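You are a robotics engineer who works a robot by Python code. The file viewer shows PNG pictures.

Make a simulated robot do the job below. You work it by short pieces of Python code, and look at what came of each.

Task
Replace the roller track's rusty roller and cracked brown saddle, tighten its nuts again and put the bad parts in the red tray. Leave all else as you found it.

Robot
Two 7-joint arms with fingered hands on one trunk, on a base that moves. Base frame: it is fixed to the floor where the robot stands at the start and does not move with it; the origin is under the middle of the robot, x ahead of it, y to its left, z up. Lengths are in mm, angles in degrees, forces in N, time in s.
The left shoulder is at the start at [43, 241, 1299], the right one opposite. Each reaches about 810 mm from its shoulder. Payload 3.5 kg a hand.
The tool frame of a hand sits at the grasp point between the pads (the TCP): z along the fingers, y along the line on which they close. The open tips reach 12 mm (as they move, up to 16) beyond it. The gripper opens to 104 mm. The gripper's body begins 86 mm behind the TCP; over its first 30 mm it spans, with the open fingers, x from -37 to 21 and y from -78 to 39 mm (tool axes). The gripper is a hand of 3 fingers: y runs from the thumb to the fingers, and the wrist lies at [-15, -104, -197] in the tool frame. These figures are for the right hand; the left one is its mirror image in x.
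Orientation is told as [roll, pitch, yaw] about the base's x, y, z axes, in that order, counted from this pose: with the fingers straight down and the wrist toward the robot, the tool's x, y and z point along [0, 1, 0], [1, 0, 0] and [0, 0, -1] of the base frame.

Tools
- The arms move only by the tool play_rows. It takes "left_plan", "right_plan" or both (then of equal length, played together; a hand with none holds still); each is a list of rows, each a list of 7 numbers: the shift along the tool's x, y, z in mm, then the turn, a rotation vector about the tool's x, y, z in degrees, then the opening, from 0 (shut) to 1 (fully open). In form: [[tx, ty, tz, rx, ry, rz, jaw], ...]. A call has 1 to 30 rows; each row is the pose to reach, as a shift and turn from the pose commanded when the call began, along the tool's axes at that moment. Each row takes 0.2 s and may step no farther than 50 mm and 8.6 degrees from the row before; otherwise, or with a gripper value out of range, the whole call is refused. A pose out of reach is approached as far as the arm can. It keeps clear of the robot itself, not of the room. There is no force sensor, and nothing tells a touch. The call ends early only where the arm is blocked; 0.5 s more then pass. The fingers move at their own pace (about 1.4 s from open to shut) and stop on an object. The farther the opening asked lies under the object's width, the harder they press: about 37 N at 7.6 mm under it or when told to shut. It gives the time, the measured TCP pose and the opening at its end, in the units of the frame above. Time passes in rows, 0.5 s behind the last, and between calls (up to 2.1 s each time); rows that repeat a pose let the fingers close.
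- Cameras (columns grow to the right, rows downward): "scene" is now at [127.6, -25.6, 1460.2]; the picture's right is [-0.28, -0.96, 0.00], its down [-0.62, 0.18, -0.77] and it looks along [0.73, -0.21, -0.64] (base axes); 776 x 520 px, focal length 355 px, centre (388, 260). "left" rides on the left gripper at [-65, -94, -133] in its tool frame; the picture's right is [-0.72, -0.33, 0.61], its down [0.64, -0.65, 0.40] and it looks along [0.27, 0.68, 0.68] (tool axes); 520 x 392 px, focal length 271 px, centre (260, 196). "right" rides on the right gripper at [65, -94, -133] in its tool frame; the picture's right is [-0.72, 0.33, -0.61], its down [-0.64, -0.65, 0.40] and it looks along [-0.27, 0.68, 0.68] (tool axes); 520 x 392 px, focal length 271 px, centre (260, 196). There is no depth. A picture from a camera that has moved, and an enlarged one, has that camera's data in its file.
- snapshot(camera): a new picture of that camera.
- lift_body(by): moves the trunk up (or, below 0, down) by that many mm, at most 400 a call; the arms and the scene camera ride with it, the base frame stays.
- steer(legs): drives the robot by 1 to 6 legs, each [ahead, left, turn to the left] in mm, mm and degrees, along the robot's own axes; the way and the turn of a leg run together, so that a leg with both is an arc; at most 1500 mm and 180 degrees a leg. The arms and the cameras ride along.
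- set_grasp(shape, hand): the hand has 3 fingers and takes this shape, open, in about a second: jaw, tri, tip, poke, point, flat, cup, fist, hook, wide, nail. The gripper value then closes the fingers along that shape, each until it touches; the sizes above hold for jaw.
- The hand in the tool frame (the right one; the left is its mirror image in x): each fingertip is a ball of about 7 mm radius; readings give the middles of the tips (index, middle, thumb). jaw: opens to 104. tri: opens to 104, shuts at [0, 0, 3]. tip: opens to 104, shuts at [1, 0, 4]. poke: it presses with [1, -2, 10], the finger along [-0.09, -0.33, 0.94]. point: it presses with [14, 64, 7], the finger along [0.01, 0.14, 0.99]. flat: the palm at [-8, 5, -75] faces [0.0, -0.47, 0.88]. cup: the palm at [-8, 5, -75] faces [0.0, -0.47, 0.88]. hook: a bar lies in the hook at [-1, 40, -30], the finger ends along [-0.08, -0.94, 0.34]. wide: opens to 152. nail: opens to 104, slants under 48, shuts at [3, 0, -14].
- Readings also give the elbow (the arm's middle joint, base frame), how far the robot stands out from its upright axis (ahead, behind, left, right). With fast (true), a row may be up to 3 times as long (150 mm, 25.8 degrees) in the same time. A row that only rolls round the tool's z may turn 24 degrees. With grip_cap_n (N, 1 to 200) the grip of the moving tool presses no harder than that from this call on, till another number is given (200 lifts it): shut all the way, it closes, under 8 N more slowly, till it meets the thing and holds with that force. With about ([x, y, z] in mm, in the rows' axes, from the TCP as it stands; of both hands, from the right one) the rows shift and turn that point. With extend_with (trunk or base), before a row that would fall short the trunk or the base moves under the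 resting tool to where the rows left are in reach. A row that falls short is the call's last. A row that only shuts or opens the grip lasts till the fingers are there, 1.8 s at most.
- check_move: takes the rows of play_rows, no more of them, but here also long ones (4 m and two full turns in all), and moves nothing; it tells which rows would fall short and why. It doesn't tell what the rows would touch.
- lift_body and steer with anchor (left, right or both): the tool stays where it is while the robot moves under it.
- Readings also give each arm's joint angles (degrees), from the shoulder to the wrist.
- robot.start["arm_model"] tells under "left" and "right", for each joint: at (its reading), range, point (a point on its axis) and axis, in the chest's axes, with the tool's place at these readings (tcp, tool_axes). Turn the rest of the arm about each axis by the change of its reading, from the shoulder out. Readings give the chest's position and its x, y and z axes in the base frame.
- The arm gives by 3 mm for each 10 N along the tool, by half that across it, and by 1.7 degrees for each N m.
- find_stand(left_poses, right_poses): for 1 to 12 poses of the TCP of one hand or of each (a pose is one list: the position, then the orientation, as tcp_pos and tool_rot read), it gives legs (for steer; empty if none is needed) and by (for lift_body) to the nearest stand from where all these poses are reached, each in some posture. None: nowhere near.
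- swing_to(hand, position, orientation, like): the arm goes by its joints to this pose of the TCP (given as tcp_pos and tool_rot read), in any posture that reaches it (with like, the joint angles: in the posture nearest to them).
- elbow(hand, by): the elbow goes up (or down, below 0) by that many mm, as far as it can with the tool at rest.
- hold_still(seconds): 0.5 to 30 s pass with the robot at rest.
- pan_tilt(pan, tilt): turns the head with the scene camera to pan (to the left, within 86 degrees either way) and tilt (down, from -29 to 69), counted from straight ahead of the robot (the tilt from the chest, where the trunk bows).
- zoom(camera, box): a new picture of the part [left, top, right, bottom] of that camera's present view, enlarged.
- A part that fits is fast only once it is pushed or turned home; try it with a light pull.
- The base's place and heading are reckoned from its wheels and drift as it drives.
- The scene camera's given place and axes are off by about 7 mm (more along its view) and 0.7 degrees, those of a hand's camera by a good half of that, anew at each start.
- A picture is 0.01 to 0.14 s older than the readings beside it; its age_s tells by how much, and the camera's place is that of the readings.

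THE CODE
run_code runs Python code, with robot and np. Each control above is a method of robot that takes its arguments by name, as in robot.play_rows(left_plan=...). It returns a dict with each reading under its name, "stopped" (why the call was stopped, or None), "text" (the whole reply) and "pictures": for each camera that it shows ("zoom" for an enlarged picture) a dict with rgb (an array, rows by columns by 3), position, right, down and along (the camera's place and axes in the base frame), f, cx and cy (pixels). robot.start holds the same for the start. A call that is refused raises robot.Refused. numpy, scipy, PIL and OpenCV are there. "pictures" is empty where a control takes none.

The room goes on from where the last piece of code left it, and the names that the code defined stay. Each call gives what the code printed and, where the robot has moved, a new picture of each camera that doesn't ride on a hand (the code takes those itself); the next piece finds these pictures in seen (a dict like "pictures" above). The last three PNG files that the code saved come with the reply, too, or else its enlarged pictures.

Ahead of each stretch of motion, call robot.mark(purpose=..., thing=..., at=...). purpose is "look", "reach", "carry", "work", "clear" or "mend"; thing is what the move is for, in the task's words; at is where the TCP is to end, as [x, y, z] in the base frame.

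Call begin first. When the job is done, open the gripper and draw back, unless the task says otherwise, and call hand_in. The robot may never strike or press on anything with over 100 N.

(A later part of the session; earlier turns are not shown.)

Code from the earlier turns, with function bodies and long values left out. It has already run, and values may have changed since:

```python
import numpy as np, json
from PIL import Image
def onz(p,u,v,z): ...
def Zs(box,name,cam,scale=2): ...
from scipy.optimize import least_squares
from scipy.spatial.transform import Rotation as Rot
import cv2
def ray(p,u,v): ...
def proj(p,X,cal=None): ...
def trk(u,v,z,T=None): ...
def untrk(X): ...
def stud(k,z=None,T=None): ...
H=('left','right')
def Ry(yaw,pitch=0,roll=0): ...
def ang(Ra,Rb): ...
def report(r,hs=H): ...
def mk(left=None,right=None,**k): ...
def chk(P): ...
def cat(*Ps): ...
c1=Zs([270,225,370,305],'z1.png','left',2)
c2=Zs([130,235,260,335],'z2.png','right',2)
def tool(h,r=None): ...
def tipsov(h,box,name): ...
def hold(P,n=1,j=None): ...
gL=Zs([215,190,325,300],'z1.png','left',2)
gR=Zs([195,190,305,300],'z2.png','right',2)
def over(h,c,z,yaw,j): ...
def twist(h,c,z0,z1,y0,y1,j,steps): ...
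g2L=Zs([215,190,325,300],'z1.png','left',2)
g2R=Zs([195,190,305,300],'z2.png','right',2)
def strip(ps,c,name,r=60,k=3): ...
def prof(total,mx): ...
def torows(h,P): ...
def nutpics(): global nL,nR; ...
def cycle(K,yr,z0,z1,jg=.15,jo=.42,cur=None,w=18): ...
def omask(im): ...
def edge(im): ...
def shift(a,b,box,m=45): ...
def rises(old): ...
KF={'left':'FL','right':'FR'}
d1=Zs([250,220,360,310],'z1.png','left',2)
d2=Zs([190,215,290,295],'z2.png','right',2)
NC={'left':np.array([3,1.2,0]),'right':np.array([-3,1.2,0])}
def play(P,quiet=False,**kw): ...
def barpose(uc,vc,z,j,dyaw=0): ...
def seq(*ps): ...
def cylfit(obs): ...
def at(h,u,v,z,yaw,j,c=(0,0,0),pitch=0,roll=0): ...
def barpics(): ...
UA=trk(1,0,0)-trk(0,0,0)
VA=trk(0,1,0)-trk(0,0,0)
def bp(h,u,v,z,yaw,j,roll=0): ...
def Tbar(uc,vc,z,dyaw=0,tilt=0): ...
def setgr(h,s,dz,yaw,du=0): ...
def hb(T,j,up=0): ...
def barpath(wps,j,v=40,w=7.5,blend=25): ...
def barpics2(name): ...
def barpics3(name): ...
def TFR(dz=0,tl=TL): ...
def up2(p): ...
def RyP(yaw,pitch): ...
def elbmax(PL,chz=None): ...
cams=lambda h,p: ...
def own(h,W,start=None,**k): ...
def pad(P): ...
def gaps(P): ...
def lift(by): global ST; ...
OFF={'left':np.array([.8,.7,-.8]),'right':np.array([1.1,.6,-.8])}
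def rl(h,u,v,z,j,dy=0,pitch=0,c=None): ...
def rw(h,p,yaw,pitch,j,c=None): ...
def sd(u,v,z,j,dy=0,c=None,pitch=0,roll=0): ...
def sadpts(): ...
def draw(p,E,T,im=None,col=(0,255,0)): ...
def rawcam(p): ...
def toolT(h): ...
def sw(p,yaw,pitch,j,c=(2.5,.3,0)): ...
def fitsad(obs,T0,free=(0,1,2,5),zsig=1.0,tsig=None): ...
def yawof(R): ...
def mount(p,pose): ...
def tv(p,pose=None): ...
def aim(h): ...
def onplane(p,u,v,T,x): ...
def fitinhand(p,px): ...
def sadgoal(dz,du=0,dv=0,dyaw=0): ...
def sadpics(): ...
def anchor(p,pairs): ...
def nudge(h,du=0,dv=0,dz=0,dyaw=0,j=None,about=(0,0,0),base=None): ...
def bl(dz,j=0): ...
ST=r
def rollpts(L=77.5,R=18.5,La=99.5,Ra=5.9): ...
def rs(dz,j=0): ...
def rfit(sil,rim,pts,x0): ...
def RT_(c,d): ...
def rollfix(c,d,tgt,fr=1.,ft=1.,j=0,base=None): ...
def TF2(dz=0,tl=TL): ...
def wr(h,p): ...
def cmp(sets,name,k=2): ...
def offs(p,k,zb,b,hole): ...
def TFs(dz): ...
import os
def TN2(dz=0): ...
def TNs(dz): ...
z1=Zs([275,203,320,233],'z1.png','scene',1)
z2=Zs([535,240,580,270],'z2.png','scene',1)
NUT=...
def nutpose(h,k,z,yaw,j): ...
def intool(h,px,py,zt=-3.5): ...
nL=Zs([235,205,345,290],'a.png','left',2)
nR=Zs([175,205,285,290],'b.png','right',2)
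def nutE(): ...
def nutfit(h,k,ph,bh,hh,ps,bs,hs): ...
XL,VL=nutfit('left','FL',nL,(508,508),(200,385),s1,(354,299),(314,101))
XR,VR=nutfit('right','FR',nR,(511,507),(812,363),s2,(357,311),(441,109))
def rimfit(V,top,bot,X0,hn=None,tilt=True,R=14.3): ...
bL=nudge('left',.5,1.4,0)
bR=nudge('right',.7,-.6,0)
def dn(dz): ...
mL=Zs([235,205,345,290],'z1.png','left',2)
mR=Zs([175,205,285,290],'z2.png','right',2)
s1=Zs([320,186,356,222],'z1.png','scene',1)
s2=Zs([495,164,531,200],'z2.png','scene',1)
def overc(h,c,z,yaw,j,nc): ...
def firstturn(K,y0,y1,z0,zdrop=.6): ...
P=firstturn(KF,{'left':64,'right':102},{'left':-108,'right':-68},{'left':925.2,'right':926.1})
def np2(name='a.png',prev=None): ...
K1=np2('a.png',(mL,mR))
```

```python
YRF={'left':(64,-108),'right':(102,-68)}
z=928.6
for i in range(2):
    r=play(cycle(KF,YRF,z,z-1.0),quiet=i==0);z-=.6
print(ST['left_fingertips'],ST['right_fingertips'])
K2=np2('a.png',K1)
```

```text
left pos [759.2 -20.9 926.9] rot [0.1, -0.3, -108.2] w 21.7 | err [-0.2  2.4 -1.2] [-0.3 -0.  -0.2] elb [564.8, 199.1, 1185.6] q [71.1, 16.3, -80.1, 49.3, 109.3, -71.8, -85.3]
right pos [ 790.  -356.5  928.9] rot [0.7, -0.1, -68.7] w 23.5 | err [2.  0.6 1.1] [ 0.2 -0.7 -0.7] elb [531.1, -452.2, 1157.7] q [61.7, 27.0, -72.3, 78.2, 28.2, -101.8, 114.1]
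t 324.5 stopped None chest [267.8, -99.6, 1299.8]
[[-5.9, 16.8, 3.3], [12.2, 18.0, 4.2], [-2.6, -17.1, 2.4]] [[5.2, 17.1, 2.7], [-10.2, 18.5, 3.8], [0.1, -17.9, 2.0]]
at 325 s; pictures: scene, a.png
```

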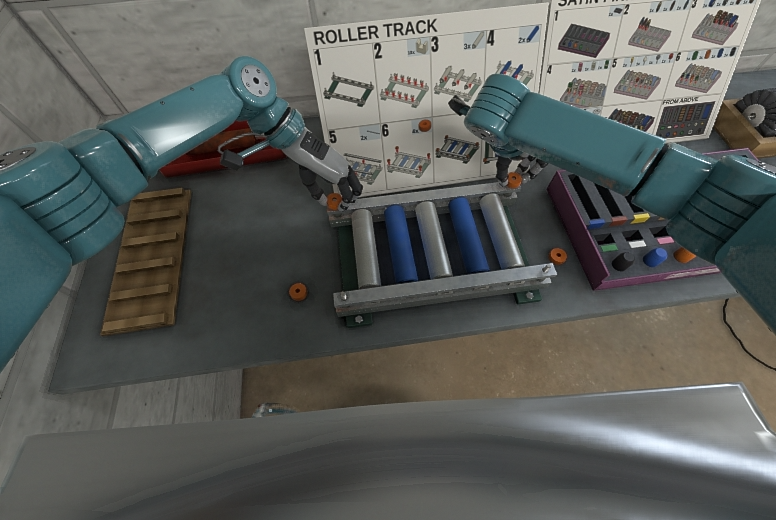

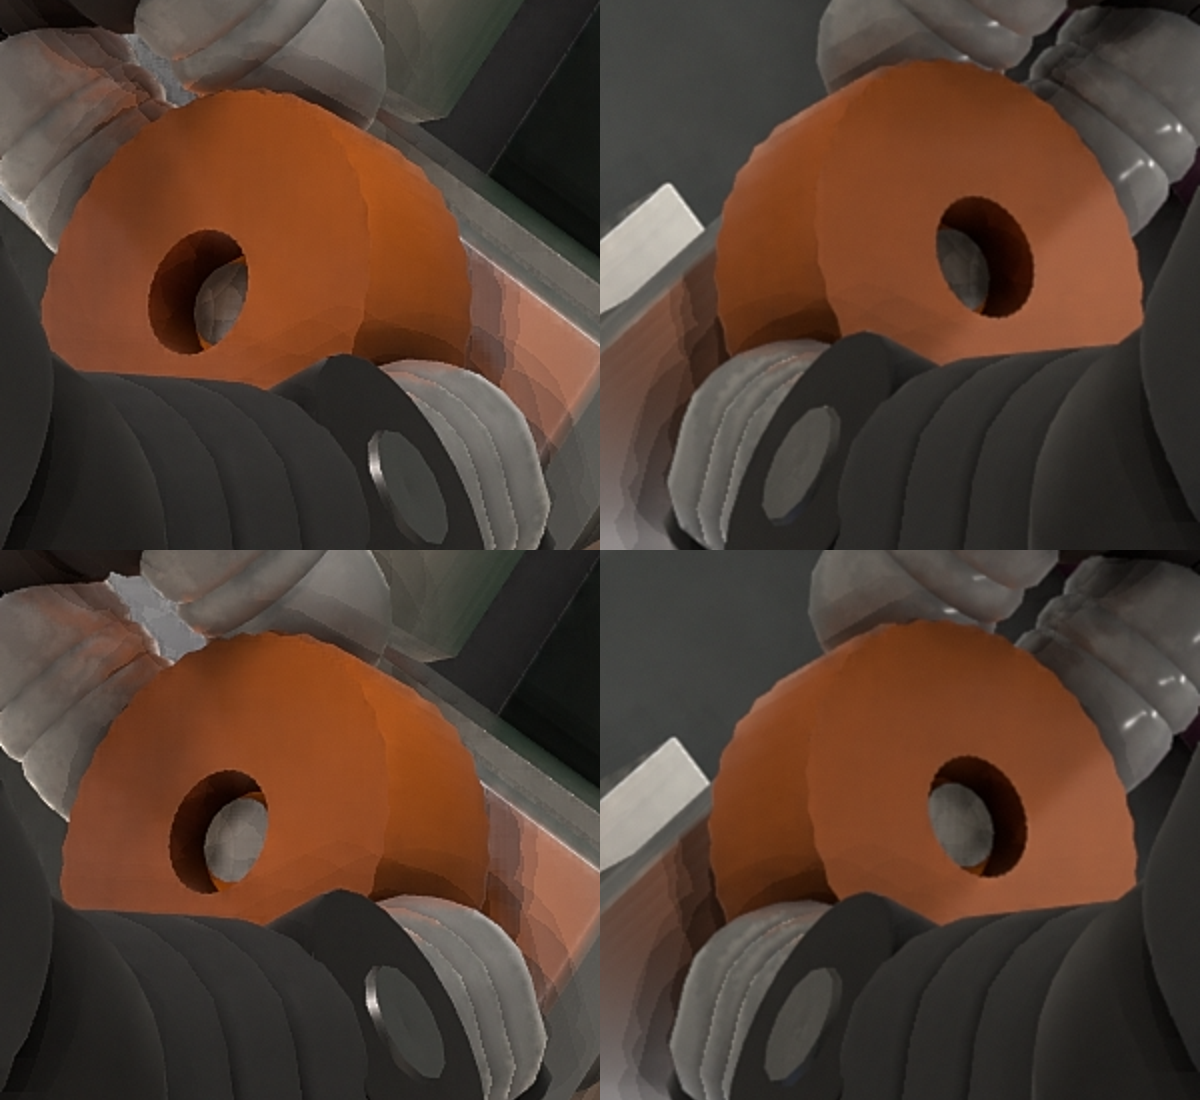

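```python
for i in range(5):
    r=play(cycle(KF,YRF,z,z-.8),quiet=i<4);z-=.6
print(z,ST['left_fingertips'],ST['right_fingertips'])
K3=np2('a.png',K2)
```

```text
left pos [759.4 -22.1 925.2] rot [0.3, -0.3, -107.9] w 22.4 | err [ 0.   1.2 -0.1] [-0.4 -0.2  0.1] elb [564.3, 200.5, 1204.7] q [74.8, 16.6, -90.1, 49.3, 118.5, -67.5, -87.2]
right pos [ 788.3 -358.   925.6] rot [0.1, -0.2, -68.4] w 22.4 | err [ 0.3 -0.9  0.6] [-0.1 -0.2 -0.4] elb [531.6, -449.3, 1153.6] q [61.3, 26.7, -72.0, 77.8, 27.7, -102.0, 113.5]
t 363.6 stopped None chest [268.3, -99.4, 1299.0]
924.3999999999999 [[-5.3, 16.1, 3.6], [10.7, 17.1, 3.5], [-1.7, -17.7, 1.3]] [[6.3, 17.4, 4.4], [-10.8, 19.1, 4.4], [1.4, -17.4, 3.3]]
at 364 s; pictures: scene, a.png
```

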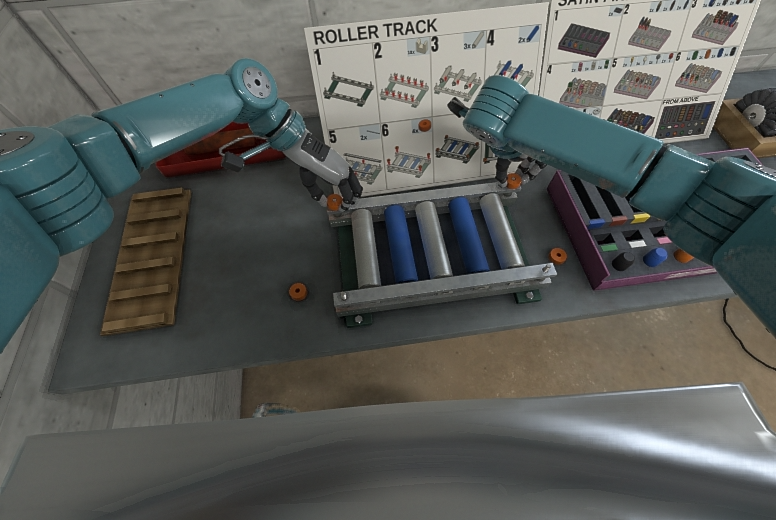

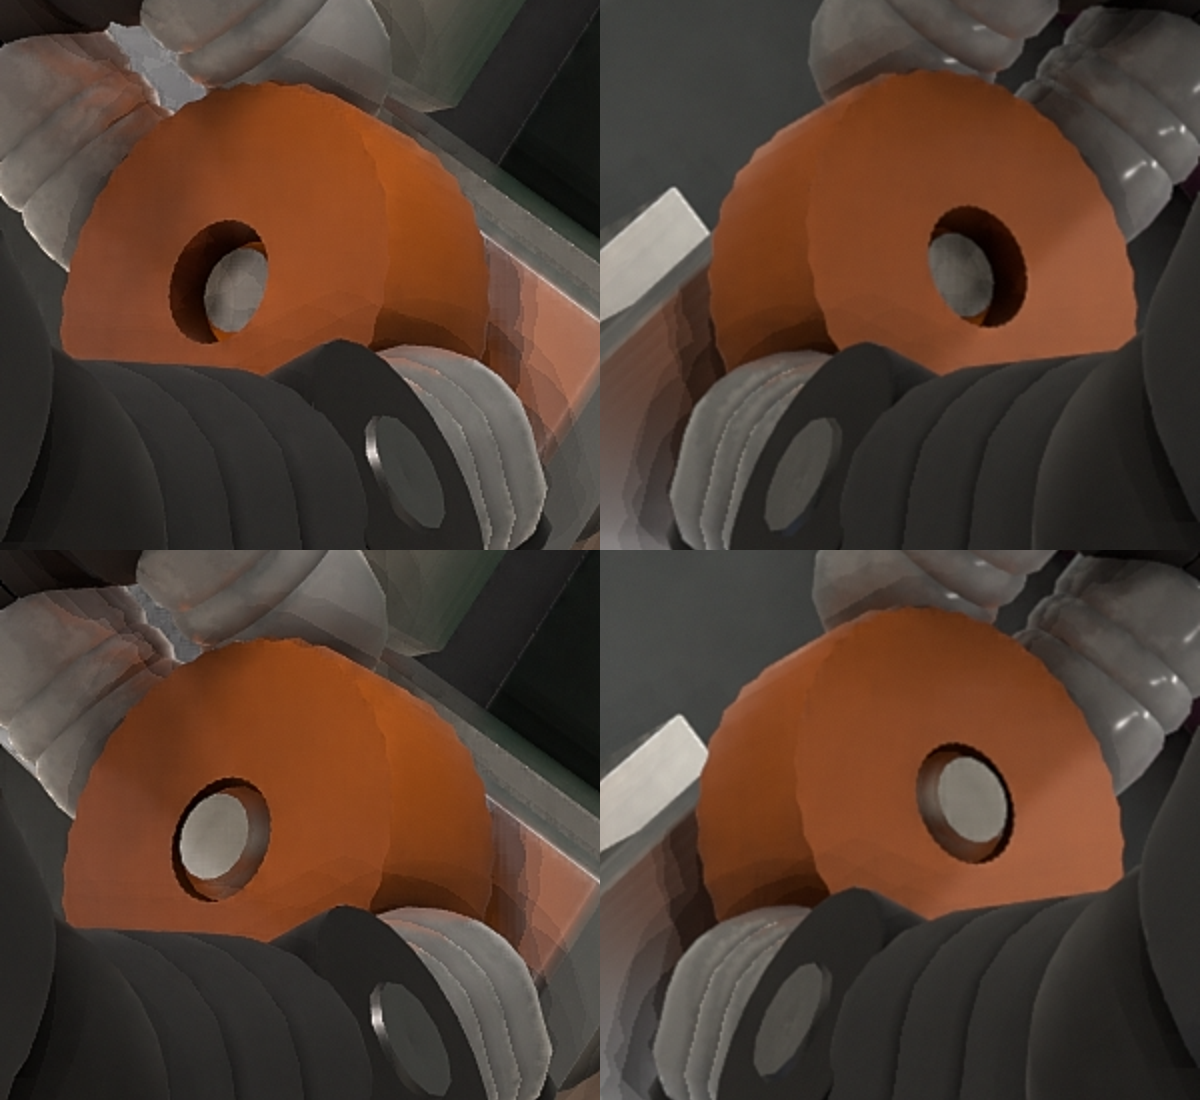

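```python
YT1={'left':(40,-30),'right':(70,0)}
P=cycle(KF,YT1,924.2,923.9,jg=.19,cur={'left':-108,'right':-68},w=12)
ig=[i for i,p in enumerate(P['left']) if p[2]==.19][0]
r=play({h:P[h][:ig+1] for h in H},quiet=True,grip_cap_n=200)
K4=np2('a.png');print(ST['left_fingertips'],ST['right_fingertips'],ST['left_width'],ST['right_width'])
r=play({h:P[h][ig+1:] for h in H})
print(ST['left_fingertips'],ST['right_fingertips'])
K5=np2('a.png',K4)
```

```text
[[-6.6, 16.6, 3.4], [10.7, 19.2, 4.2], [-0.9, -16.7, 1.4]] [[4.8, 16.1, 2.4], [-12.6, 18.9, 3.3], [1.0, -15.9, 2.1]] 22.7 21.6
left pos [759.2 -26.5 925.1] rot [0.4, -0.2, -29.9] w 23.4 | err [-0.1  0.9  0.1] [ 0.2 -0.4  0.1] elb [549.3, 268.3, 1213.1] q [76.1, 30.4, -100.1, 93.5, 42.0, -45.8, 53.7]
right pos [ 785.5 -353.4  924.8] rot [0.2, -0.3, -0.1] w 23.0 | err [1.  2.9 0.1] [ 0.2 -0.3 -0.1] elb [484.5, -549.6, 1200.7] q [65.7, 49.3, -85.3, 95.7, 35.9, -53.8, 63.7]
t 370.8 stopped None chest [267.6, -100.3, 1300.8]
[[-6.7, 15.8, 2.7], [10.4, 18.4, 4.7], [-1.0, -18.1, 2.6]] [[6.9, 16.5, 2.4], [-11.2, 18.9, 3.6], [0.6, -16.9, 1.6]]
at 371 s; pictures: scene, a.png
```

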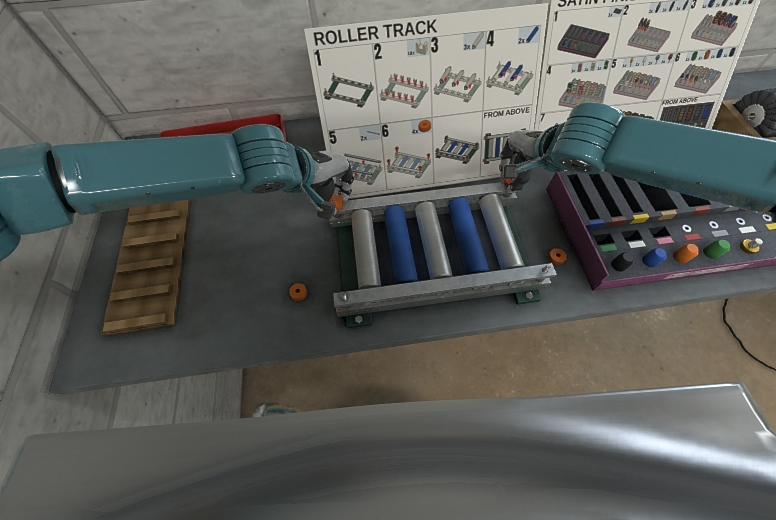

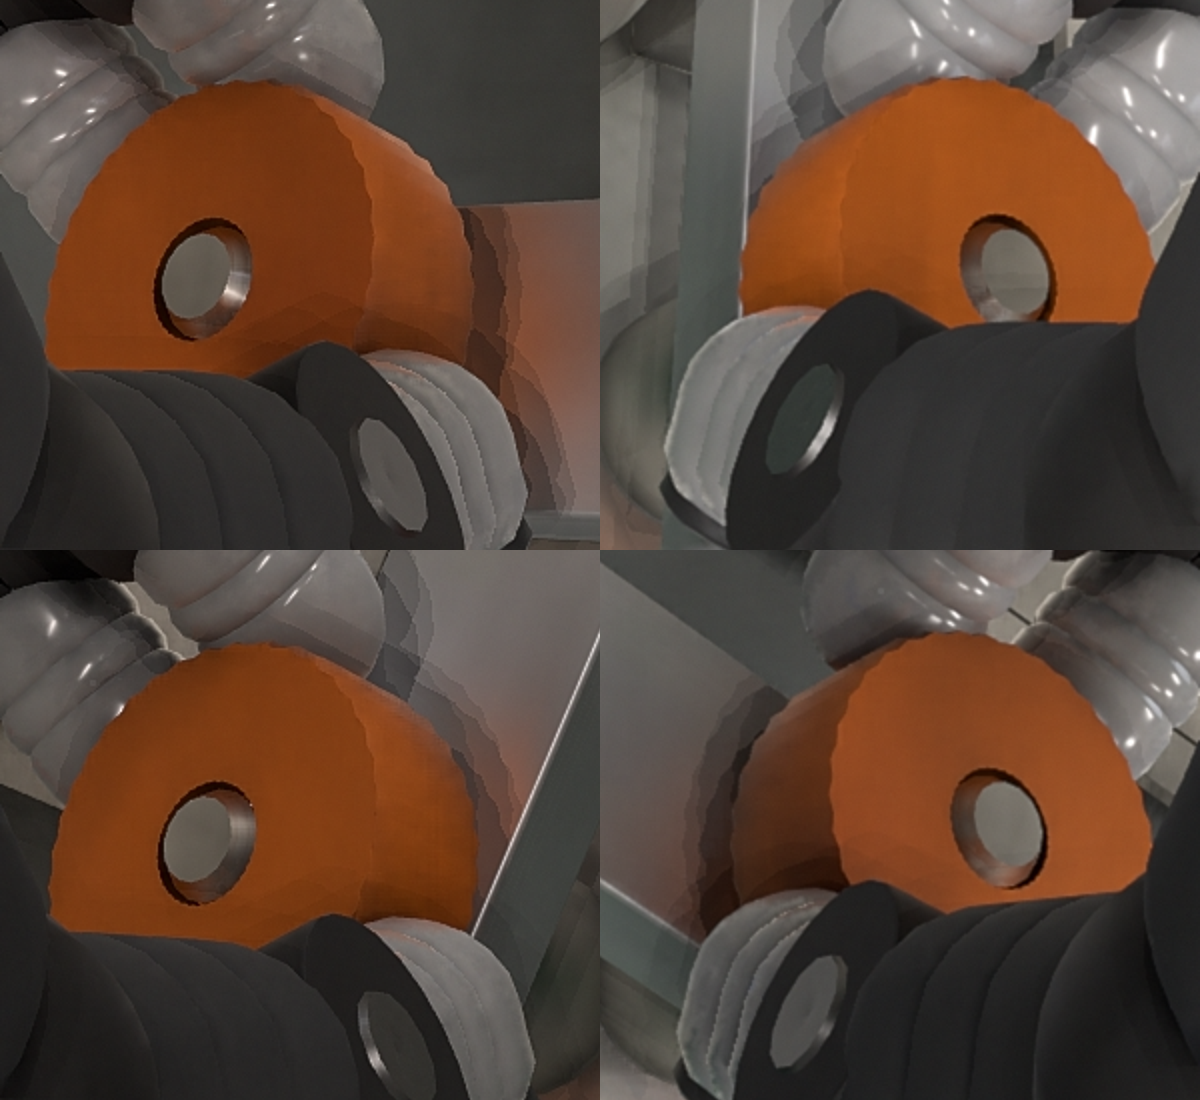

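```python
from scipy import ndimage as ndi
def knurl(p,h,guess=None,show=False):
    "hole centre, stud offset and tooth phase (tool frame) from a hand-camera zoom"
    im=p['rgb'].astype(float);q=tv(p)
    o=(im[...,0]-im[...,2])/(im.sum(-1)+30)
    m=ndi.binary_opening(o>.28,iterations=2);lab,n=ndi.label(m);m=lab==(np.argmax(np.bincount(lab.ravel())[1:])+1)
    holes=ndi.binary_fill_holes(m)&~m;lab,n=ndi.label(holes)
    cy,cx=ndi.center_of_mass(lab==(np.argmax(np.bincount(lab.ravel())[1:])+1)) if n else guess[::-1]
    C=onz(q,cx,cy,-4.)
    A=np.radians(np.arange(20,135,.25)) if h=='left' else np.radians(np.arange(45,160,.25))
    rr=np.arange(11,18,.03);X=C+np.stack([np.outer(np.cos(A),rr),np.outer(np.sin(A),rr),np.zeros((len(A),len(rr)))],-1)
    uv=proj(q,X);v=ndi.map_coordinates(o,[uv[...,1]-.5,uv[...,0]-.5],order=1)
    rad=11+.03*np.clip((v-.1)/.25,0,1).sum(1);rad-=ndi.gaussian_filter1d(rad,24);rad=np.clip(rad,-.25,.25)
    w=np.hanning(len(A));F={N:(rad*w*np.exp(-1j*N*A)).sum()/w.sum()*2 for N in range(20,50)}
    return F
for nm,K in(('K4',K4),('K5',K5)):
    for p,h in zip(K,H if H[0]=='left' else H[::-1]):
        F=knurl(p,h);N=max(F,key=lambda n:abs(F[n]));print(nm,h,N,round(abs(F[N]),3),{n:(round(abs(F[n]),3),round(float(np.degrees(-np.angle(F[n])/n)),1)) for n in(30,32,36,40)})
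```

```text
K4 left 37 0.096 {30: (np.float64(0.025), 3.2), 32: (np.float64(0.03), -2.9), 36: (np.float64(0.091), -4.7), 40: (np.float64(0.049), 3.2)}
Traceback (most recent call last):
  File "code134", line 18, in <module>
    F=knurl(p,h);N=max(F,key=lambda n:abs(F[n]));print(nm,h,N,round(abs(F[N]),3),{n:(round(abs(F[n]),3),round(float(np.degrees(-np.angle(F[n])/n)),1)) for n in(30,32,36,40)})
  File "code134", line 8, in knurl
    cy,cx=ndi.center_of_mass(lab==(np.argmax(np.bincount(lab.ravel())[1:])+1)) if n else guess[::-1]
                                                                                         ~~~~~^^^^^^
TypeError: 'NoneType' object is not subscriptable
at 371 s; pictures: none, as the robot has not moved
```

```python
def holec(p,h):
    im=p['rgb'].astype(float);o=(im[...,0]-im[...,2])/(im.sum(-1)+30)
    g=(o>.28)&(im[...,0]>62);x0=(130 if h=='left' else 740);sub=g[290:470,x0:x0+190]
    pts=[]
    lab,n=ndi.label(~ndi.binary_opening(sub,iterations=1));
    best=lab[90,85] or lab[90,95];mm=ndi.binary_fill_holes(lab==best)
    cn=max(cv2.findContours(mm.astype(np.uint8),cv2.RETR_EXTERNAL,cv2.CHAIN_APPROX_NONE)[0],key=len)[:,0].astype(np.float32)
    ys=cn[:,1];ymin=ys.min();cn=cn[ys<ymin+100]
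    (cx,cy),ax,an=cv2.fitEllipse(cn);return cx+x0+.5,cy+290.5,ax
def phase(p,h):
    cx,cy,ax=holec(p,h);im=p['rgb'].astype(float);q=tv(p);o=(im[...,0]-im[...,2])/(im.sum(-1)+30)
    C=onz(q,cx,cy,-4.);o_,d_=ray(q,cx,cy);C=o_+d_*(-4-o_[2])/d_[2]
    A=np.radians(np.arange(20,135,.25)) if h=='left' else np.radians(np.arange(45,160,.25))
    rr=np.arange(11,18,.03);X=C+np.stack([np.outer(np.cos(A),rr),np.outer(np.sin(A),rr),np.zeros((len(A),len(rr)))],-1)
    uv=proj(q,X);v=ndi.map_coordinates(o,[uv[...,1]-.5,uv[...,0]-.5],order=1)
    rad=11+.03*np.clip((v-.1)/.2,0,1).sum(1);rad-=ndi.gaussian_filter1d(rad,20);rad=np.clip(rad,-.25,.25)
    w=np.hanning(len(A));F=(rad*w*np.exp(-36j*(A-A.mean()))).sum()/w.sum()*2
    return (round(cx,1),round(cy,1)),round(abs(F),3),round(float(np.degrees(-np.angle(F)/36)),1)
def ph2(K): print([phase(p,h) for p,h in zip(K,('left','right'))])
for K in((nL,nR),(mL,mR),K1,K4,K5):
    try: ph2(K)
    except Exception as e: print(e)
def turnon(K,y0,dy,z,j=.19,w=9):
    sf=prof(dy,w) if abs(dy)>w else np.ones(1)
    return {h:twist(h,stud(k),z,z,y0[h],y0[h]-dy,j,sf) for h,k in K.items()}
r=play(turnon(KF,{'left':-30,'right':0},25,923.9))
print(ST['left_fingertips'],ST['right_fingertips'])
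K6=np2('a.png',K5);ph2(K6)
```

```text
[((215.0, 400.4), np.float64(0.024), 5.0), ((835.0, 342.3), np.float64(0.023), 2.3)]
[((215.4, 402.4), np.float64(0.021), 4.5), ((835.0, 342.3), np.float64(0.016), -1.6)]
[((204.8, 391.6), np.float64(0.066), -4.7), ((852.2, 347.7), np.float64(0.014), 2.6)]
[((202.8, 381.1), np.float64(0.092), -1.2), ((825.7, 373.0), np.float64(0.054), 4.7)]
[((208.0, 389.2), np.float64(0.118), -4.1), ((840.3, 379.7), np.float64(0.109), -1.1)]
left pos [759.1 -25.2 925.2] rot [0.0, -0.3, -55.1] w 20.3 | err [0.4 0.9 0.2] [-0.2 -0.2 -0.1] elb [555.0, 268.5, 1244.7] q [83.9, 29.9, -110.0, 85.6, 78.0, -27.7, 7.1]
right pos [ 787.5 -353.2  924. ] rot [0.1, -0.6, -25.2] w 23.4 | err [ 1.6  2.9 -0.7] [-0.2 -0.6 -0.2] elb [499.8, -522.7, 1185.1] q [64.3, 42.4, -82.6, 94.5, 29.1, -74.0, 87.3]
t 372.2 stopped None chest [267.8, -100.2, 1300.3]
[[-6.4, 15.8, 3.9], [10.4, 18.4, 4.7], [-0.3, -19.3, 2.5]] [[6.2, 15.9, 3.2], [-10.0, 18.7, 3.3], [0.8, -16.2, 2.2]]
[((216.5, 397.1), np.float64(0.108), -3.7), ((839.5, 376.5), np.float64(0.09), -1.5)]
at 372 s; pictures: scene, a.png
```

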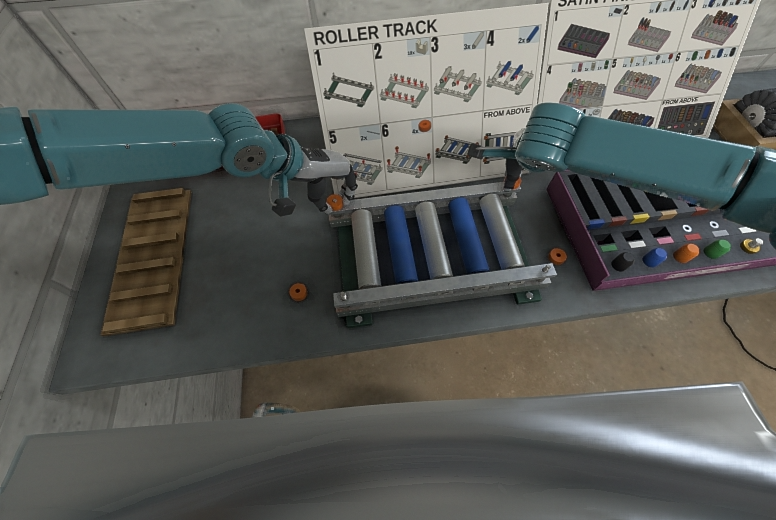

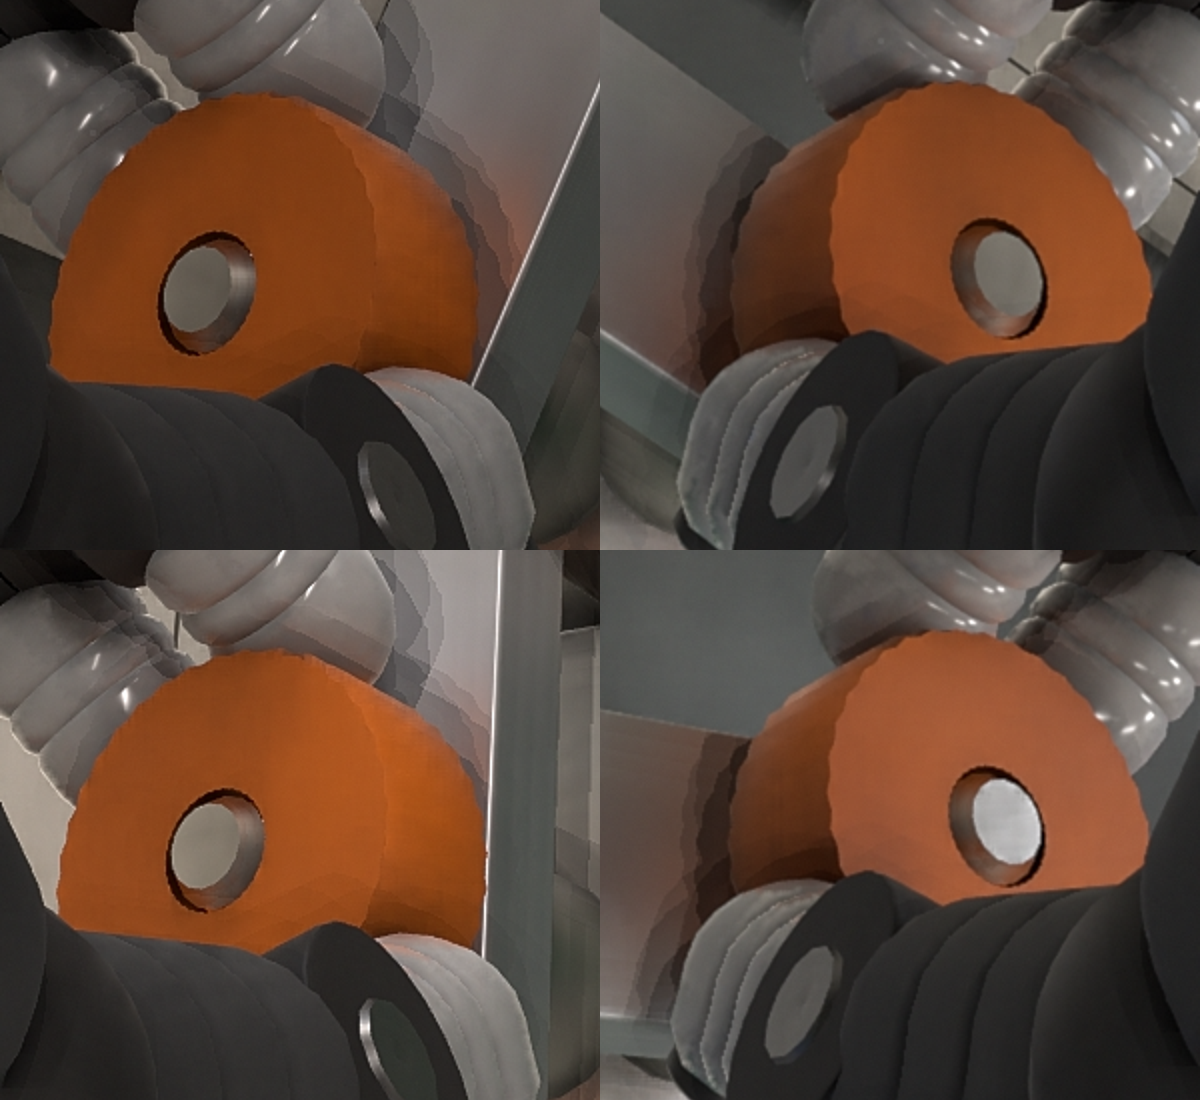

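```python
r=play(turnon(KF,{'left':-55,'right':-25},35,923.8))
print(ST['left_fingertips'],ST['right_fingertips'])
K7=np2('a.png',K6);ph2(K7)
```

```text
left pos [757.  -24.1 925.2] rot [-0.2, 0.2, -89.9] w 22.0 | err [-1.9  0.1  0.3] [0.2 0.2 0.1] elb [557.5, 239.4, 1207.8] q [75.4, 24.3, -93.5, 64.8, 113.6, -51.8, -63.9]
right pos [ 791.4 -354.6  924.2] rot [0.5, -0.1, -60.3] w 23.1 | err [ 3.7  2.2 -0.4] [ 0.2 -0.5 -0.3] elb [528.5, -466.6, 1166.4] q [63.6, 30.2, -77.5, 81.9, 30.2, -96.4, 111.1]
t 373.7 stopped None chest [266.8, -100.4, 1299.8]
[[-5.7, 16.4, 3.5], [11.2, 17.6, 3.6], [-0.9, -17.8, 2.5]] [[6.2, 15.9, 3.2], [-10.0, 18.7, 3.3], [0.1, -17.4, 2.1]]
[((213.1, 392.0), np.float64(0.092), 2.2), ((854.8, 346.1), np.float64(0.015), 4.6)]
at 374 s; pictures: scene, a.png
```

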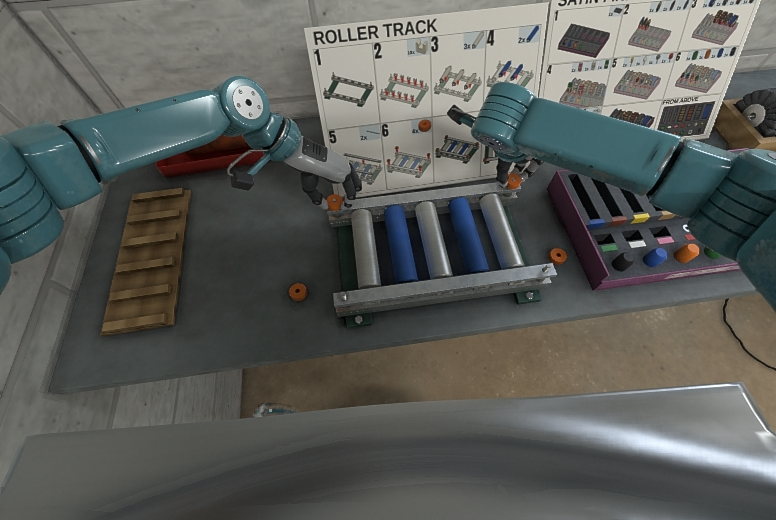

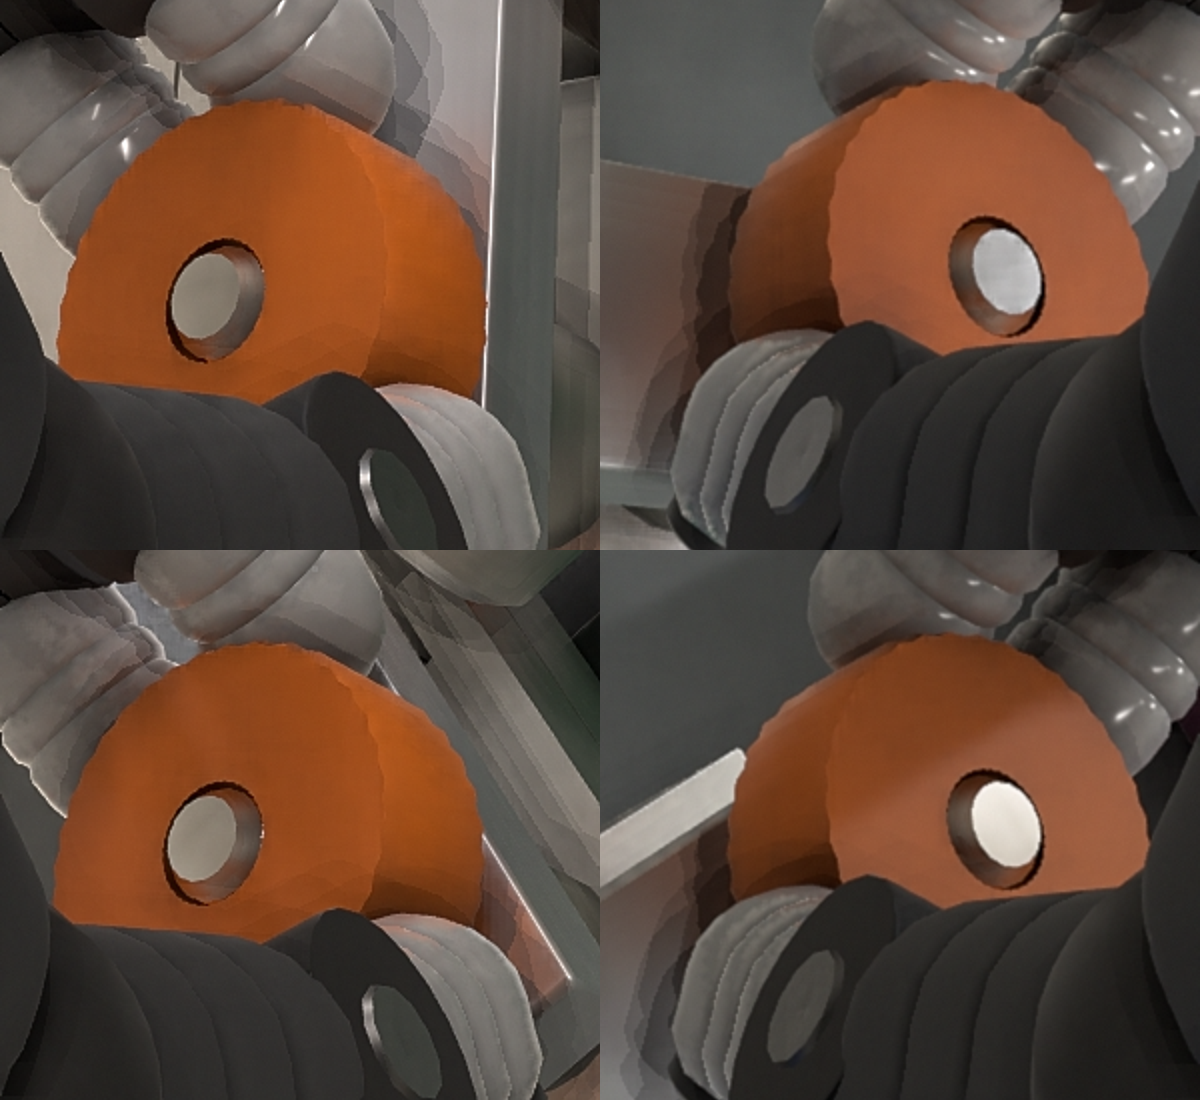

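```python
from scipy.optimize import minimize
def circfit(p,g,r0,chan,zt=-4.,arc=None):
    q=tv(p);im=p['rgb'].astype(float)
    f_={'hue':ndi.gaussian_filter(im[...,0]-im[...,2]*.8,1.0),'lum':ndi.gaussian_filter(im[...,2],1.0)}[chan]
    o_,d_=ray(q,*g);C0=o_+d_*(zt-o_[2])/d_[2];A=np.radians(np.arange(0,360,3.));U=np.stack([np.cos(A),np.sin(A),0*A],1)
    C=C0.copy();r=r0
    for it in range(4):
        rr=np.arange(-.7,.7,.02)*(1 if it<2 else .5)+r;uv=proj(q,C+U[:,None]*rr[None,:,None]);v=ndi.map_coordinates(f_,[uv[...,1]-.5,uv[...,0]-.5],order=1)
        gr=np.gradient(v,axis=1);gr=gr if chan=='hue' else np.abs(gr);k=gr.argmax(1);w=gr.max(1);ok=w>np.percentile(w,30)
        Y=(C+U*rr[k][:,None])[ok]
        s=least_squares(lambda x:np.hypot(Y[:,0]-x[0],Y[:,1]-x[1])-x[2],[C[0],C[1],r],loss='soft_l1',f_scale=.03);C[:2]=s.x[:2];r=s.x[2]
    return C,r
def proud(p,h,g):
    C,r=circfit(p,g,4.2,'hue');q=tv(p);g2=proj(q,C+[0,0,-1.1]);D,r2=circfit(p,g2,3.0,'lum');e=(D-C)[:2];w=(C-q['position']);w=w[:2]/w[2]
    return C,round(r,2),round(r2,2),round(float(e@w/(w@w)),3)
def phase2(p,h,C,N=36):
    im=p['rgb'].astype(float);q=tv(p);o=(im[...,0]-im[...,2])/(im.sum(-1)+30)
    A=np.radians(np.arange(10,135,.25)) if h=='left' else np.radians(np.arange(45,170,.25))
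    rr=np.arange(12.5,16.5,.02);X=C+np.stack([np.outer(np.cos(A),rr),np.outer(np.sin(A),rr),np.zeros((len(A),len(rr)))],-1)
    uv=proj(q,X);v=ndi.map_coordinates(ndi.gaussian_filter(o,1),[uv[...,1]-.5,uv[...,0]-.5],order=1)
    g=np.clip(-np.gradient(v,axis=1),0,None)**3;rad=(g*rr).sum(1)/g.sum(1);rad-=ndi.gaussian_filter1d(rad,20);rad=np.clip(rad,-.25,.25)
    w=np.hanning(len(A));Fn=lambda N:(rad*w*np.exp(-1j*N*(A-A.mean()))).sum()/w.sum()*2
    Nb=max(np.arange(24,50,.5),key=lambda n:abs(Fn(n)));F=Fn(N)
    return Nb,round(abs(F),3),round(float(np.degrees(-np.angle(F)/N)),1)
GS={'K3':(K3,(222,390),(806,354)),'K4':(K4,(203,379),(848,375)),'K5':(K5,(208,393),(839,378)),'K6':(K6,(216,399),(837,376)),'K7':(K7,(213,392),(835,378))}
for nm,(K,gl,gr) in GS.items():
    out=[]
    for p,h,g in zip(K,('left','right'),(gl,gr)):
        C,r1,r2,pr=proud(p,h,g);out.append((float(r1),float(r2),pr,[float(x) for x in phase2(p,h,C)]))
    print(nm,out)
```

```text
K3 [(4.28, 2.98, 0.76, [36.0, 0.108, -3.6]), (4.28, 3.03, 0.855, [36.5, 0.084, -3.4])]
K4 [(4.32, 2.99, 0.754, [36.0, 0.105, 3.6]), (4.34, 3.05, 0.795, [36.0, 0.1, 3.8])]
K5 [(4.3, 2.98, 0.998, [36.0, 0.112, 1.9]), (4.3, 3.06, 1.016, [36.0, 0.107, 4.3])]
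K6 [(4.28, 2.97, 1.075, [36.0, 0.1, 2.2]), (4.3, 3.05, 1.101, [36.0, 0.099, 4.2])]
K7 [(4.31, 2.99, 1.176, [36.0, 0.097, -2.7]), (4.3, 3.06, 1.183, [36.0, 0.087, 2.1])]
at 374 s; pictures: none, as the robot has not moved
```

```python
def meas(K,gl=(211,392),gr=(837,377)):
    out=[]
    for p,h,g in zip(K,('left','right'),(gl,gr)):
        C,r1,r2,pr=proud(p,h,g);out.append((h,float(r1),float(r2),'proud',pr,'phase',[float(x) for x in phase2(p,h,C)]))
    print(*out,sep='\n')
r=play({'left':twist('left',stud('FL'),923.8,923.8,-90,-107,.19,[1,1,1]),'right':twist('right',stud('FR'),923.8,923.8,-60,-68,.19,[1,1,1])})
print(ST['left_fingertips'],ST['right_fingertips'])
K8=np2('a.png',K7);meas(K8)
```

```text
left pos [759.2 -23.6 923.8] rot [-0.2, -0.2, -106.8] w 21.7 | err [-0.2 -0.2 -1.1] [-0.1  0.2  0.2] elb [566.5, 201.4, 1200.7] q [74.4, 16.9, -89.2, 50.0, 117.4, -67.3, -85.7]
right pos [ 792.2 -355.   924.8] rot [0.3, 0.0, -68.2] w 24.0 | err [4.2 2.1 0.2] [ 0.1 -0.3 -0.2] elb [535.7, -453.1, 1162.5] q [63.5, 27.2, -75.7, 77.4, 30.7, -100.2, 115.4]
t 374.7 stopped None chest [267.2, -100.3, 1299.8]
[[-5.8, 16.8, 3.1], [11.0, 18.1, 4.0], [-2.0, -18.2, 3.3]] [[6.2, 15.9, 3.2], [-10.4, 18.5, 3.3], [0.1, -17.4, 2.1]]
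('left', 4.3, 3.0, 'proud', 1.221, 'phase', [36.0, 0.093, 4.0])
('right', 4.3, 3.03, 'proud', 1.206, 'phase', [36.0, 0.088, 0.6])
at 375 s; pictures: scene, a.png
```

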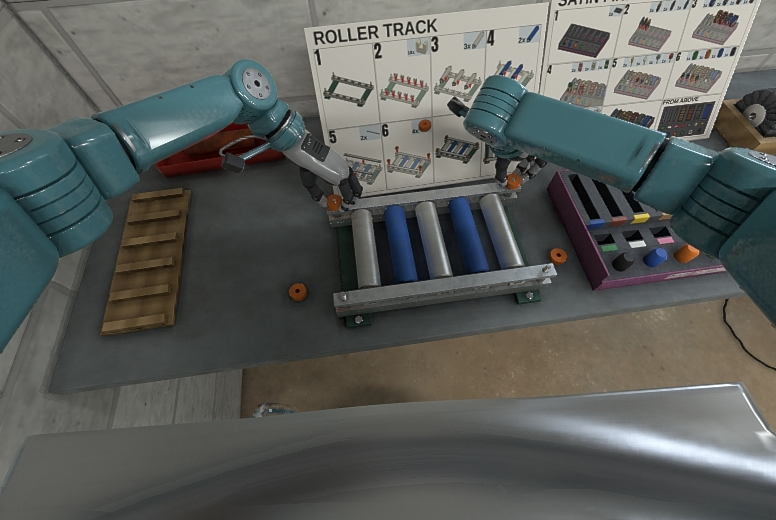

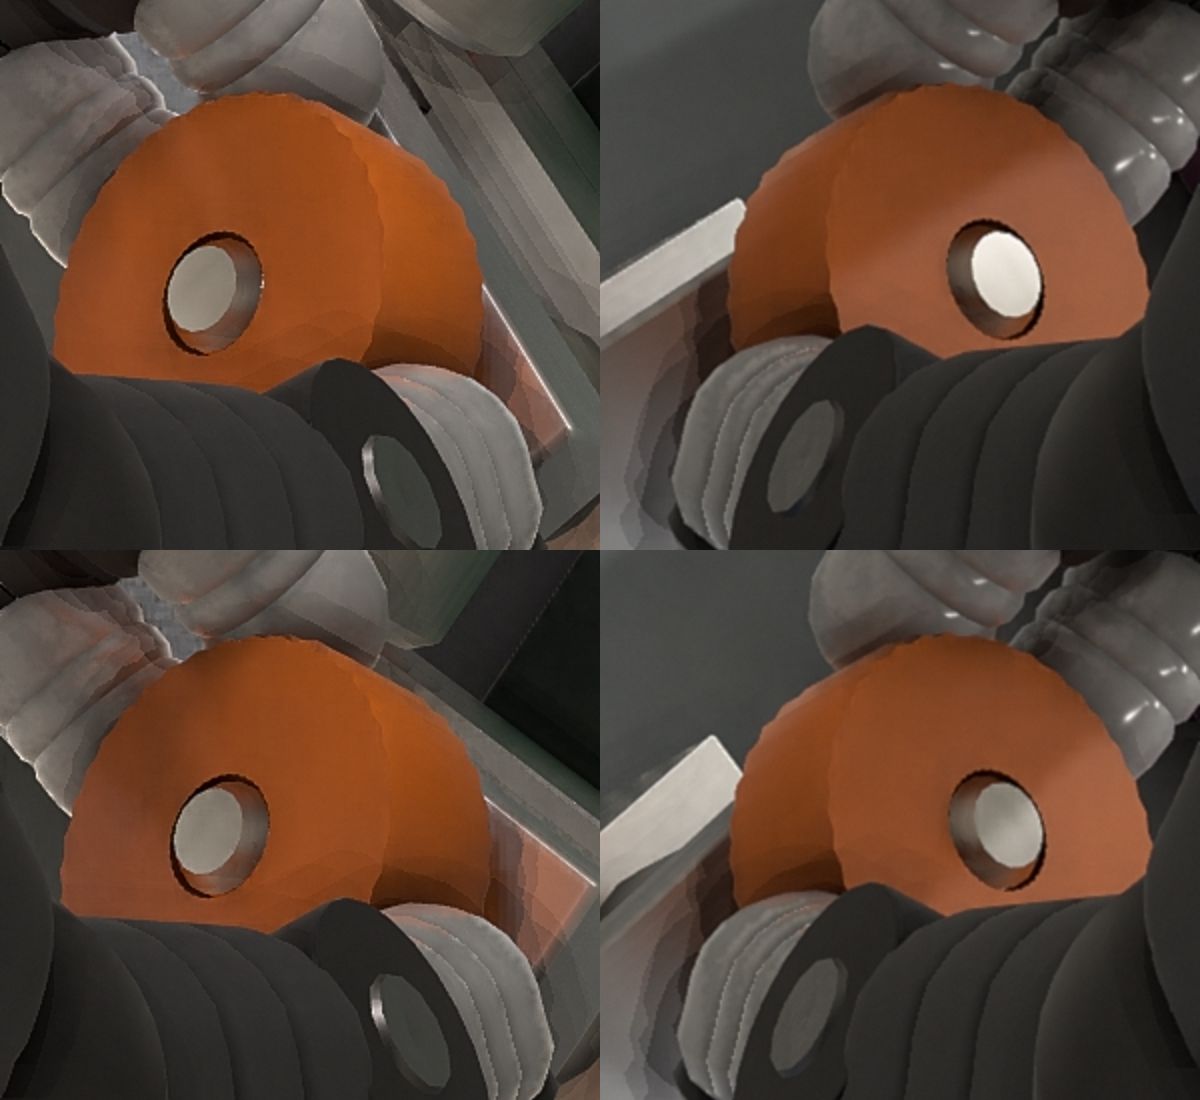

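```python
def ispic(x): return isinstance(x,dict) and 'rgb' in x and 'position' in x
cands=[]
for k,v in list(globals().items()):
    L=[(k,v)] if ispic(v) else ([(f'{k}[{i}]',x) for i,x in enumerate(v) if ispic(x)] if isinstance(v,(list,tuple)) else ([(f'{k}[{i!r}]',x) for i,x in v.items() if ispic(x)] if isinstance(v,dict) else []))
    for nm,p in L:
        im=p['rgb'][::4,::4].astype(float);o=((im[...,0]-im[...,2])/(im.sum(-1)+30)>.3).mean()
        if o>.03: cands.append((nm,p));print(nm,p.get('cam'),round(p['f']),round(o,2),untrk(p['position']))
```

```text
za scene 3061 0.06 [-540.4  212.7 1460.2]
p right 2502 0.05 [ 114.   -51.  1058.3]
zl left 882 0.11 [-372.2  306.5 1158.6]
zr right 733 0.07 [-297.5   52.1 1244.2]
zsc scene 1605 0.03 [-540.4  212.7 1460.2]
zl2 left 1772 0.14 [-372.2  306.5 1158.6]
zr2 right 1410 0.08 [-297.5   52.1 1244.2]
s1 scene 5128 0.11 [-321.4  117.  1429.5]
y1 scene 1231 0.12 [-558.5  234.8 1429.4]
s2 scene 5128 0.08 [-321.4  117.  1429.5]
l1 left 542 0.04 [-135.8  189.3 1159.4]
b2 left 2821 0.15 [-135.8  189.3 1159.4]
b3 right 2821 0.05 [ -61.7  -65.5 1244. ]
c1 left 2658 0.17 [-103.8  282.8 1106.3]
c2 right 2126 0.08 [-121.2  -56.9 1105.4]
c3 right 2363 0.06 [-121.2  -56.9 1105.4]
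t1 scene 2637 0.48 [-289.9  114.7 1327.7]
gL left 1933 0.05 [-106.2  282.5 1056.7]
gR right 1933 0.04 [-123.4  -55.6 1054.5]
g2L left 1933 0.08 [-199.1  215.3 1056.4]
g2R right 1933 0.06 [-206.2 -134.5 1055.3]
g3L left 1933 0.1 [-140.1   60.  1056. ]
g3R right 1933 0.05 [-123.3 -280.9 1056.7]
nL left 2502 0.13 [ 105.1   50.2 1077.3]
nR right 2502 0.12 [  37.6 -269.  1079.2]
old['left'] left 1933 0.11 [-168.4   75.4 1059.7]
old['right'] right 1933 0.06 [ -64.1 -281.5 1061.8]
l3 left 542 0.03 [  66.3  282.1 1087.7]
d1 left 2363 0.15 [  66.3  282.1 1087.7]
d2 right 2658 0.14 [ 116.9  -51.4 1087.6]
e left 542 0.3 [-737.8  158.2 -132.8]
l5 left 542 0.07 [  -6.6  247.7 1063.2]
B0[1] right 2806 0.04 [   3.   -90.9 1042.9]
B0[2] scene 4591 0.05 [-321.5  117.  1429.5]
B0[3] scene 4591 0.08 [-321.5  117.  1429.5]
B1[2] scene 4591 0.05 [-321.5  117.1 1429.5]
B1[3] scene 4591 0.07 [-321.5  117.1 1429.5]
B2[2] scene 4591 0.04 [-321.5  117.  1429.5]
B2[3] scene 4591 0.07 [-321.5  117.  1429.5]
B3[3] scene 4591 0.09 [-321.5  116.8 1429.8]
C0[1] left 1763 0.06 [-187.8   25.5 1043.7]
C0[3] scene 4591 0.08 [-321.6  117.4 1429.8]
C1[1] left 1763 0.03 [-187.4   26.  1055.5]
C1[3] scene 4591 0.08 [-321.7  117.  1430.1]
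D0[0] left 1763 0.03 [  -2.   -34.4 1042.8]
D0[2] scene 5680 0.04 [-321.5  117.  1429.5]
k1 scene 3443 0.04 [-321.5  117.  1429.5]
r9 right 542 0.03 [ -35.6  208.5 1024.7]
m3 left 1511 0.07 [ -80.9  256.1 1018.3]
m4 right 1627 0.32 [ -35.6  208.5 1024.7]
m6 scene 1377 0.22 [-321.6  117.1 1430.1]
l10 left 542 0.03 [ -67.2  216.8 1073.1]
n2 scene 3356 0.03 [-290.8  114.9 1328.3]
n5 left 1595 0.1 [ -67.2  216.8 1073.1]
E0 left 542 0.04 [ -66.4  240.7 1011.4]
E1 left 542 0.04 [ -67.3  239.6 1016.3]
E2 left 542 0.3 [ 232.7  341.7 1006.6]
N0 left 542 0.1 [  91.8  467.4 1044.4]
N1 left 542 0.09 [  90.3  466.3 1013.2]
N2 left 542 0.1 [  91.3  467.  1040.1]
q3 scene 10203 0.06 [-321.1  117.3 1429.1]
pp scene 10203 0.06 [-321.1  117.3 1429.1]
H0[2] right 1410 0.07 [ -45.1  154.3 1007.2]
H1[2] right 1410 0.11 [ -43.6  153.9 1019.2]
H3[3] scene 4591 0.07 [-321.3  117.  1429.2]
H5[1] left 1763 0.06 [-188.2   24.8 1044.5]
H5[3] scene 4591 0.08 [-321.4  117.  1429.2]
z1 scene 5680 0.12 [-321.4  117.  1429.2]
z2 scene 5680 0.14 [-321.4  117.  1429.2]
z3 left 1659 0.5 [-188.2   24.8 1044.5]
z4 left 2006 0.11 [-188.2   24.8 1044.5]
VL[0] left 2502 0.13 [ 104.2   50.4 1078.1]
VL[1] scene 5128 0.12 [-320.3  116.9 1430.4]
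VR[0] right 2502 0.12 [  38.1 -270.  1079.7]
VR[1] scene 5128 0.08 [-320.2  117.4 1430.4]
V[0] right 2502 0.12 [  38.1 -270.  1079.7]
V[1] scene 5128 0.08 [-320.2  117.4 1430.4]
mL left 2502 0.13 [ 104.    50.5 1065.9]
mR right 2502 0.12 [  38.  -271.2 1068.8]
K1[0] left 2502 0.1 [  64.7  282.4 1058.8]
K1[1] right 2502 0.09 [ 129.3  -55.2 1059.1]
K2[0] left 2502 0.1 [  66.4  282.6 1059.6]
K2[1] right 2502 0.09 [ 129.3  -55.9 1061. ]
K3[0] left 2502 0.1 [  63.9  281.  1056.7]
K3[1] right 2502 0.09 [ 129.2  -56.3 1057.9]
K4[0] left 2502 0.11 [  54.    57.  1056.2]
K4[1] right 2502 0.08 [ -10.  -225.9 1055.7]
K5[0] left 2502 0.11 [ -26.1  162.7 1055.2]
K5[1] right 2502 0.09 [   2.   -90.3 1057.8]
K[0] left 2502 0.11 [  30.9  266.6 1057.1]
K[1] right 2502 0.05 [ 114.   -51.  1058.3]
K6[0] left 2502 0.11 [ -14.9  214.7 1056.3]
K6[1] right 2502 0.06 [  42.2  -58.7 1057.1]
K7[0] left 2502 0.11 [  30.9  266.6 1057.1]
K7[1] right 2502 0.05 [ 114.   -51.  1058.3]
K8[0] left 2502 0.1 [  62.5  280.6 1056.3]
K8[1] right 2502 0.08 [ 131.3  -54.1 1057.5]
at 375 s; pictures: none, as the robot has not moved
```

```python
def crop(p,k,sz=170):
    u,v=proj(p,stud(k,927.5));u=int(u);v=int(v);im=np.pad(p['rgb'],((sz,sz),(sz,sz),(0,0)));print(k,u,v);return im[v:v+2*sz,u:u+2*sz]
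Image.fromarray(np.vstack([np.hstack([crop(c1,'NL'),crop(c2,'NR'),crop(d1,'FL'),crop(d2,'FR')]),np.hstack([crop(gL,'NL'),crop(gR,'NR'),crop(g2L,'NL'),crop(g2R,'NR')])])).save('a.png')
```

```text
NL 335 362
NR 724 243
FL 340 321
FR 473 390
NL 440 390
NR 617 388
NL 453 387
NR 623 403
at 375 s; pictures: a.png
```

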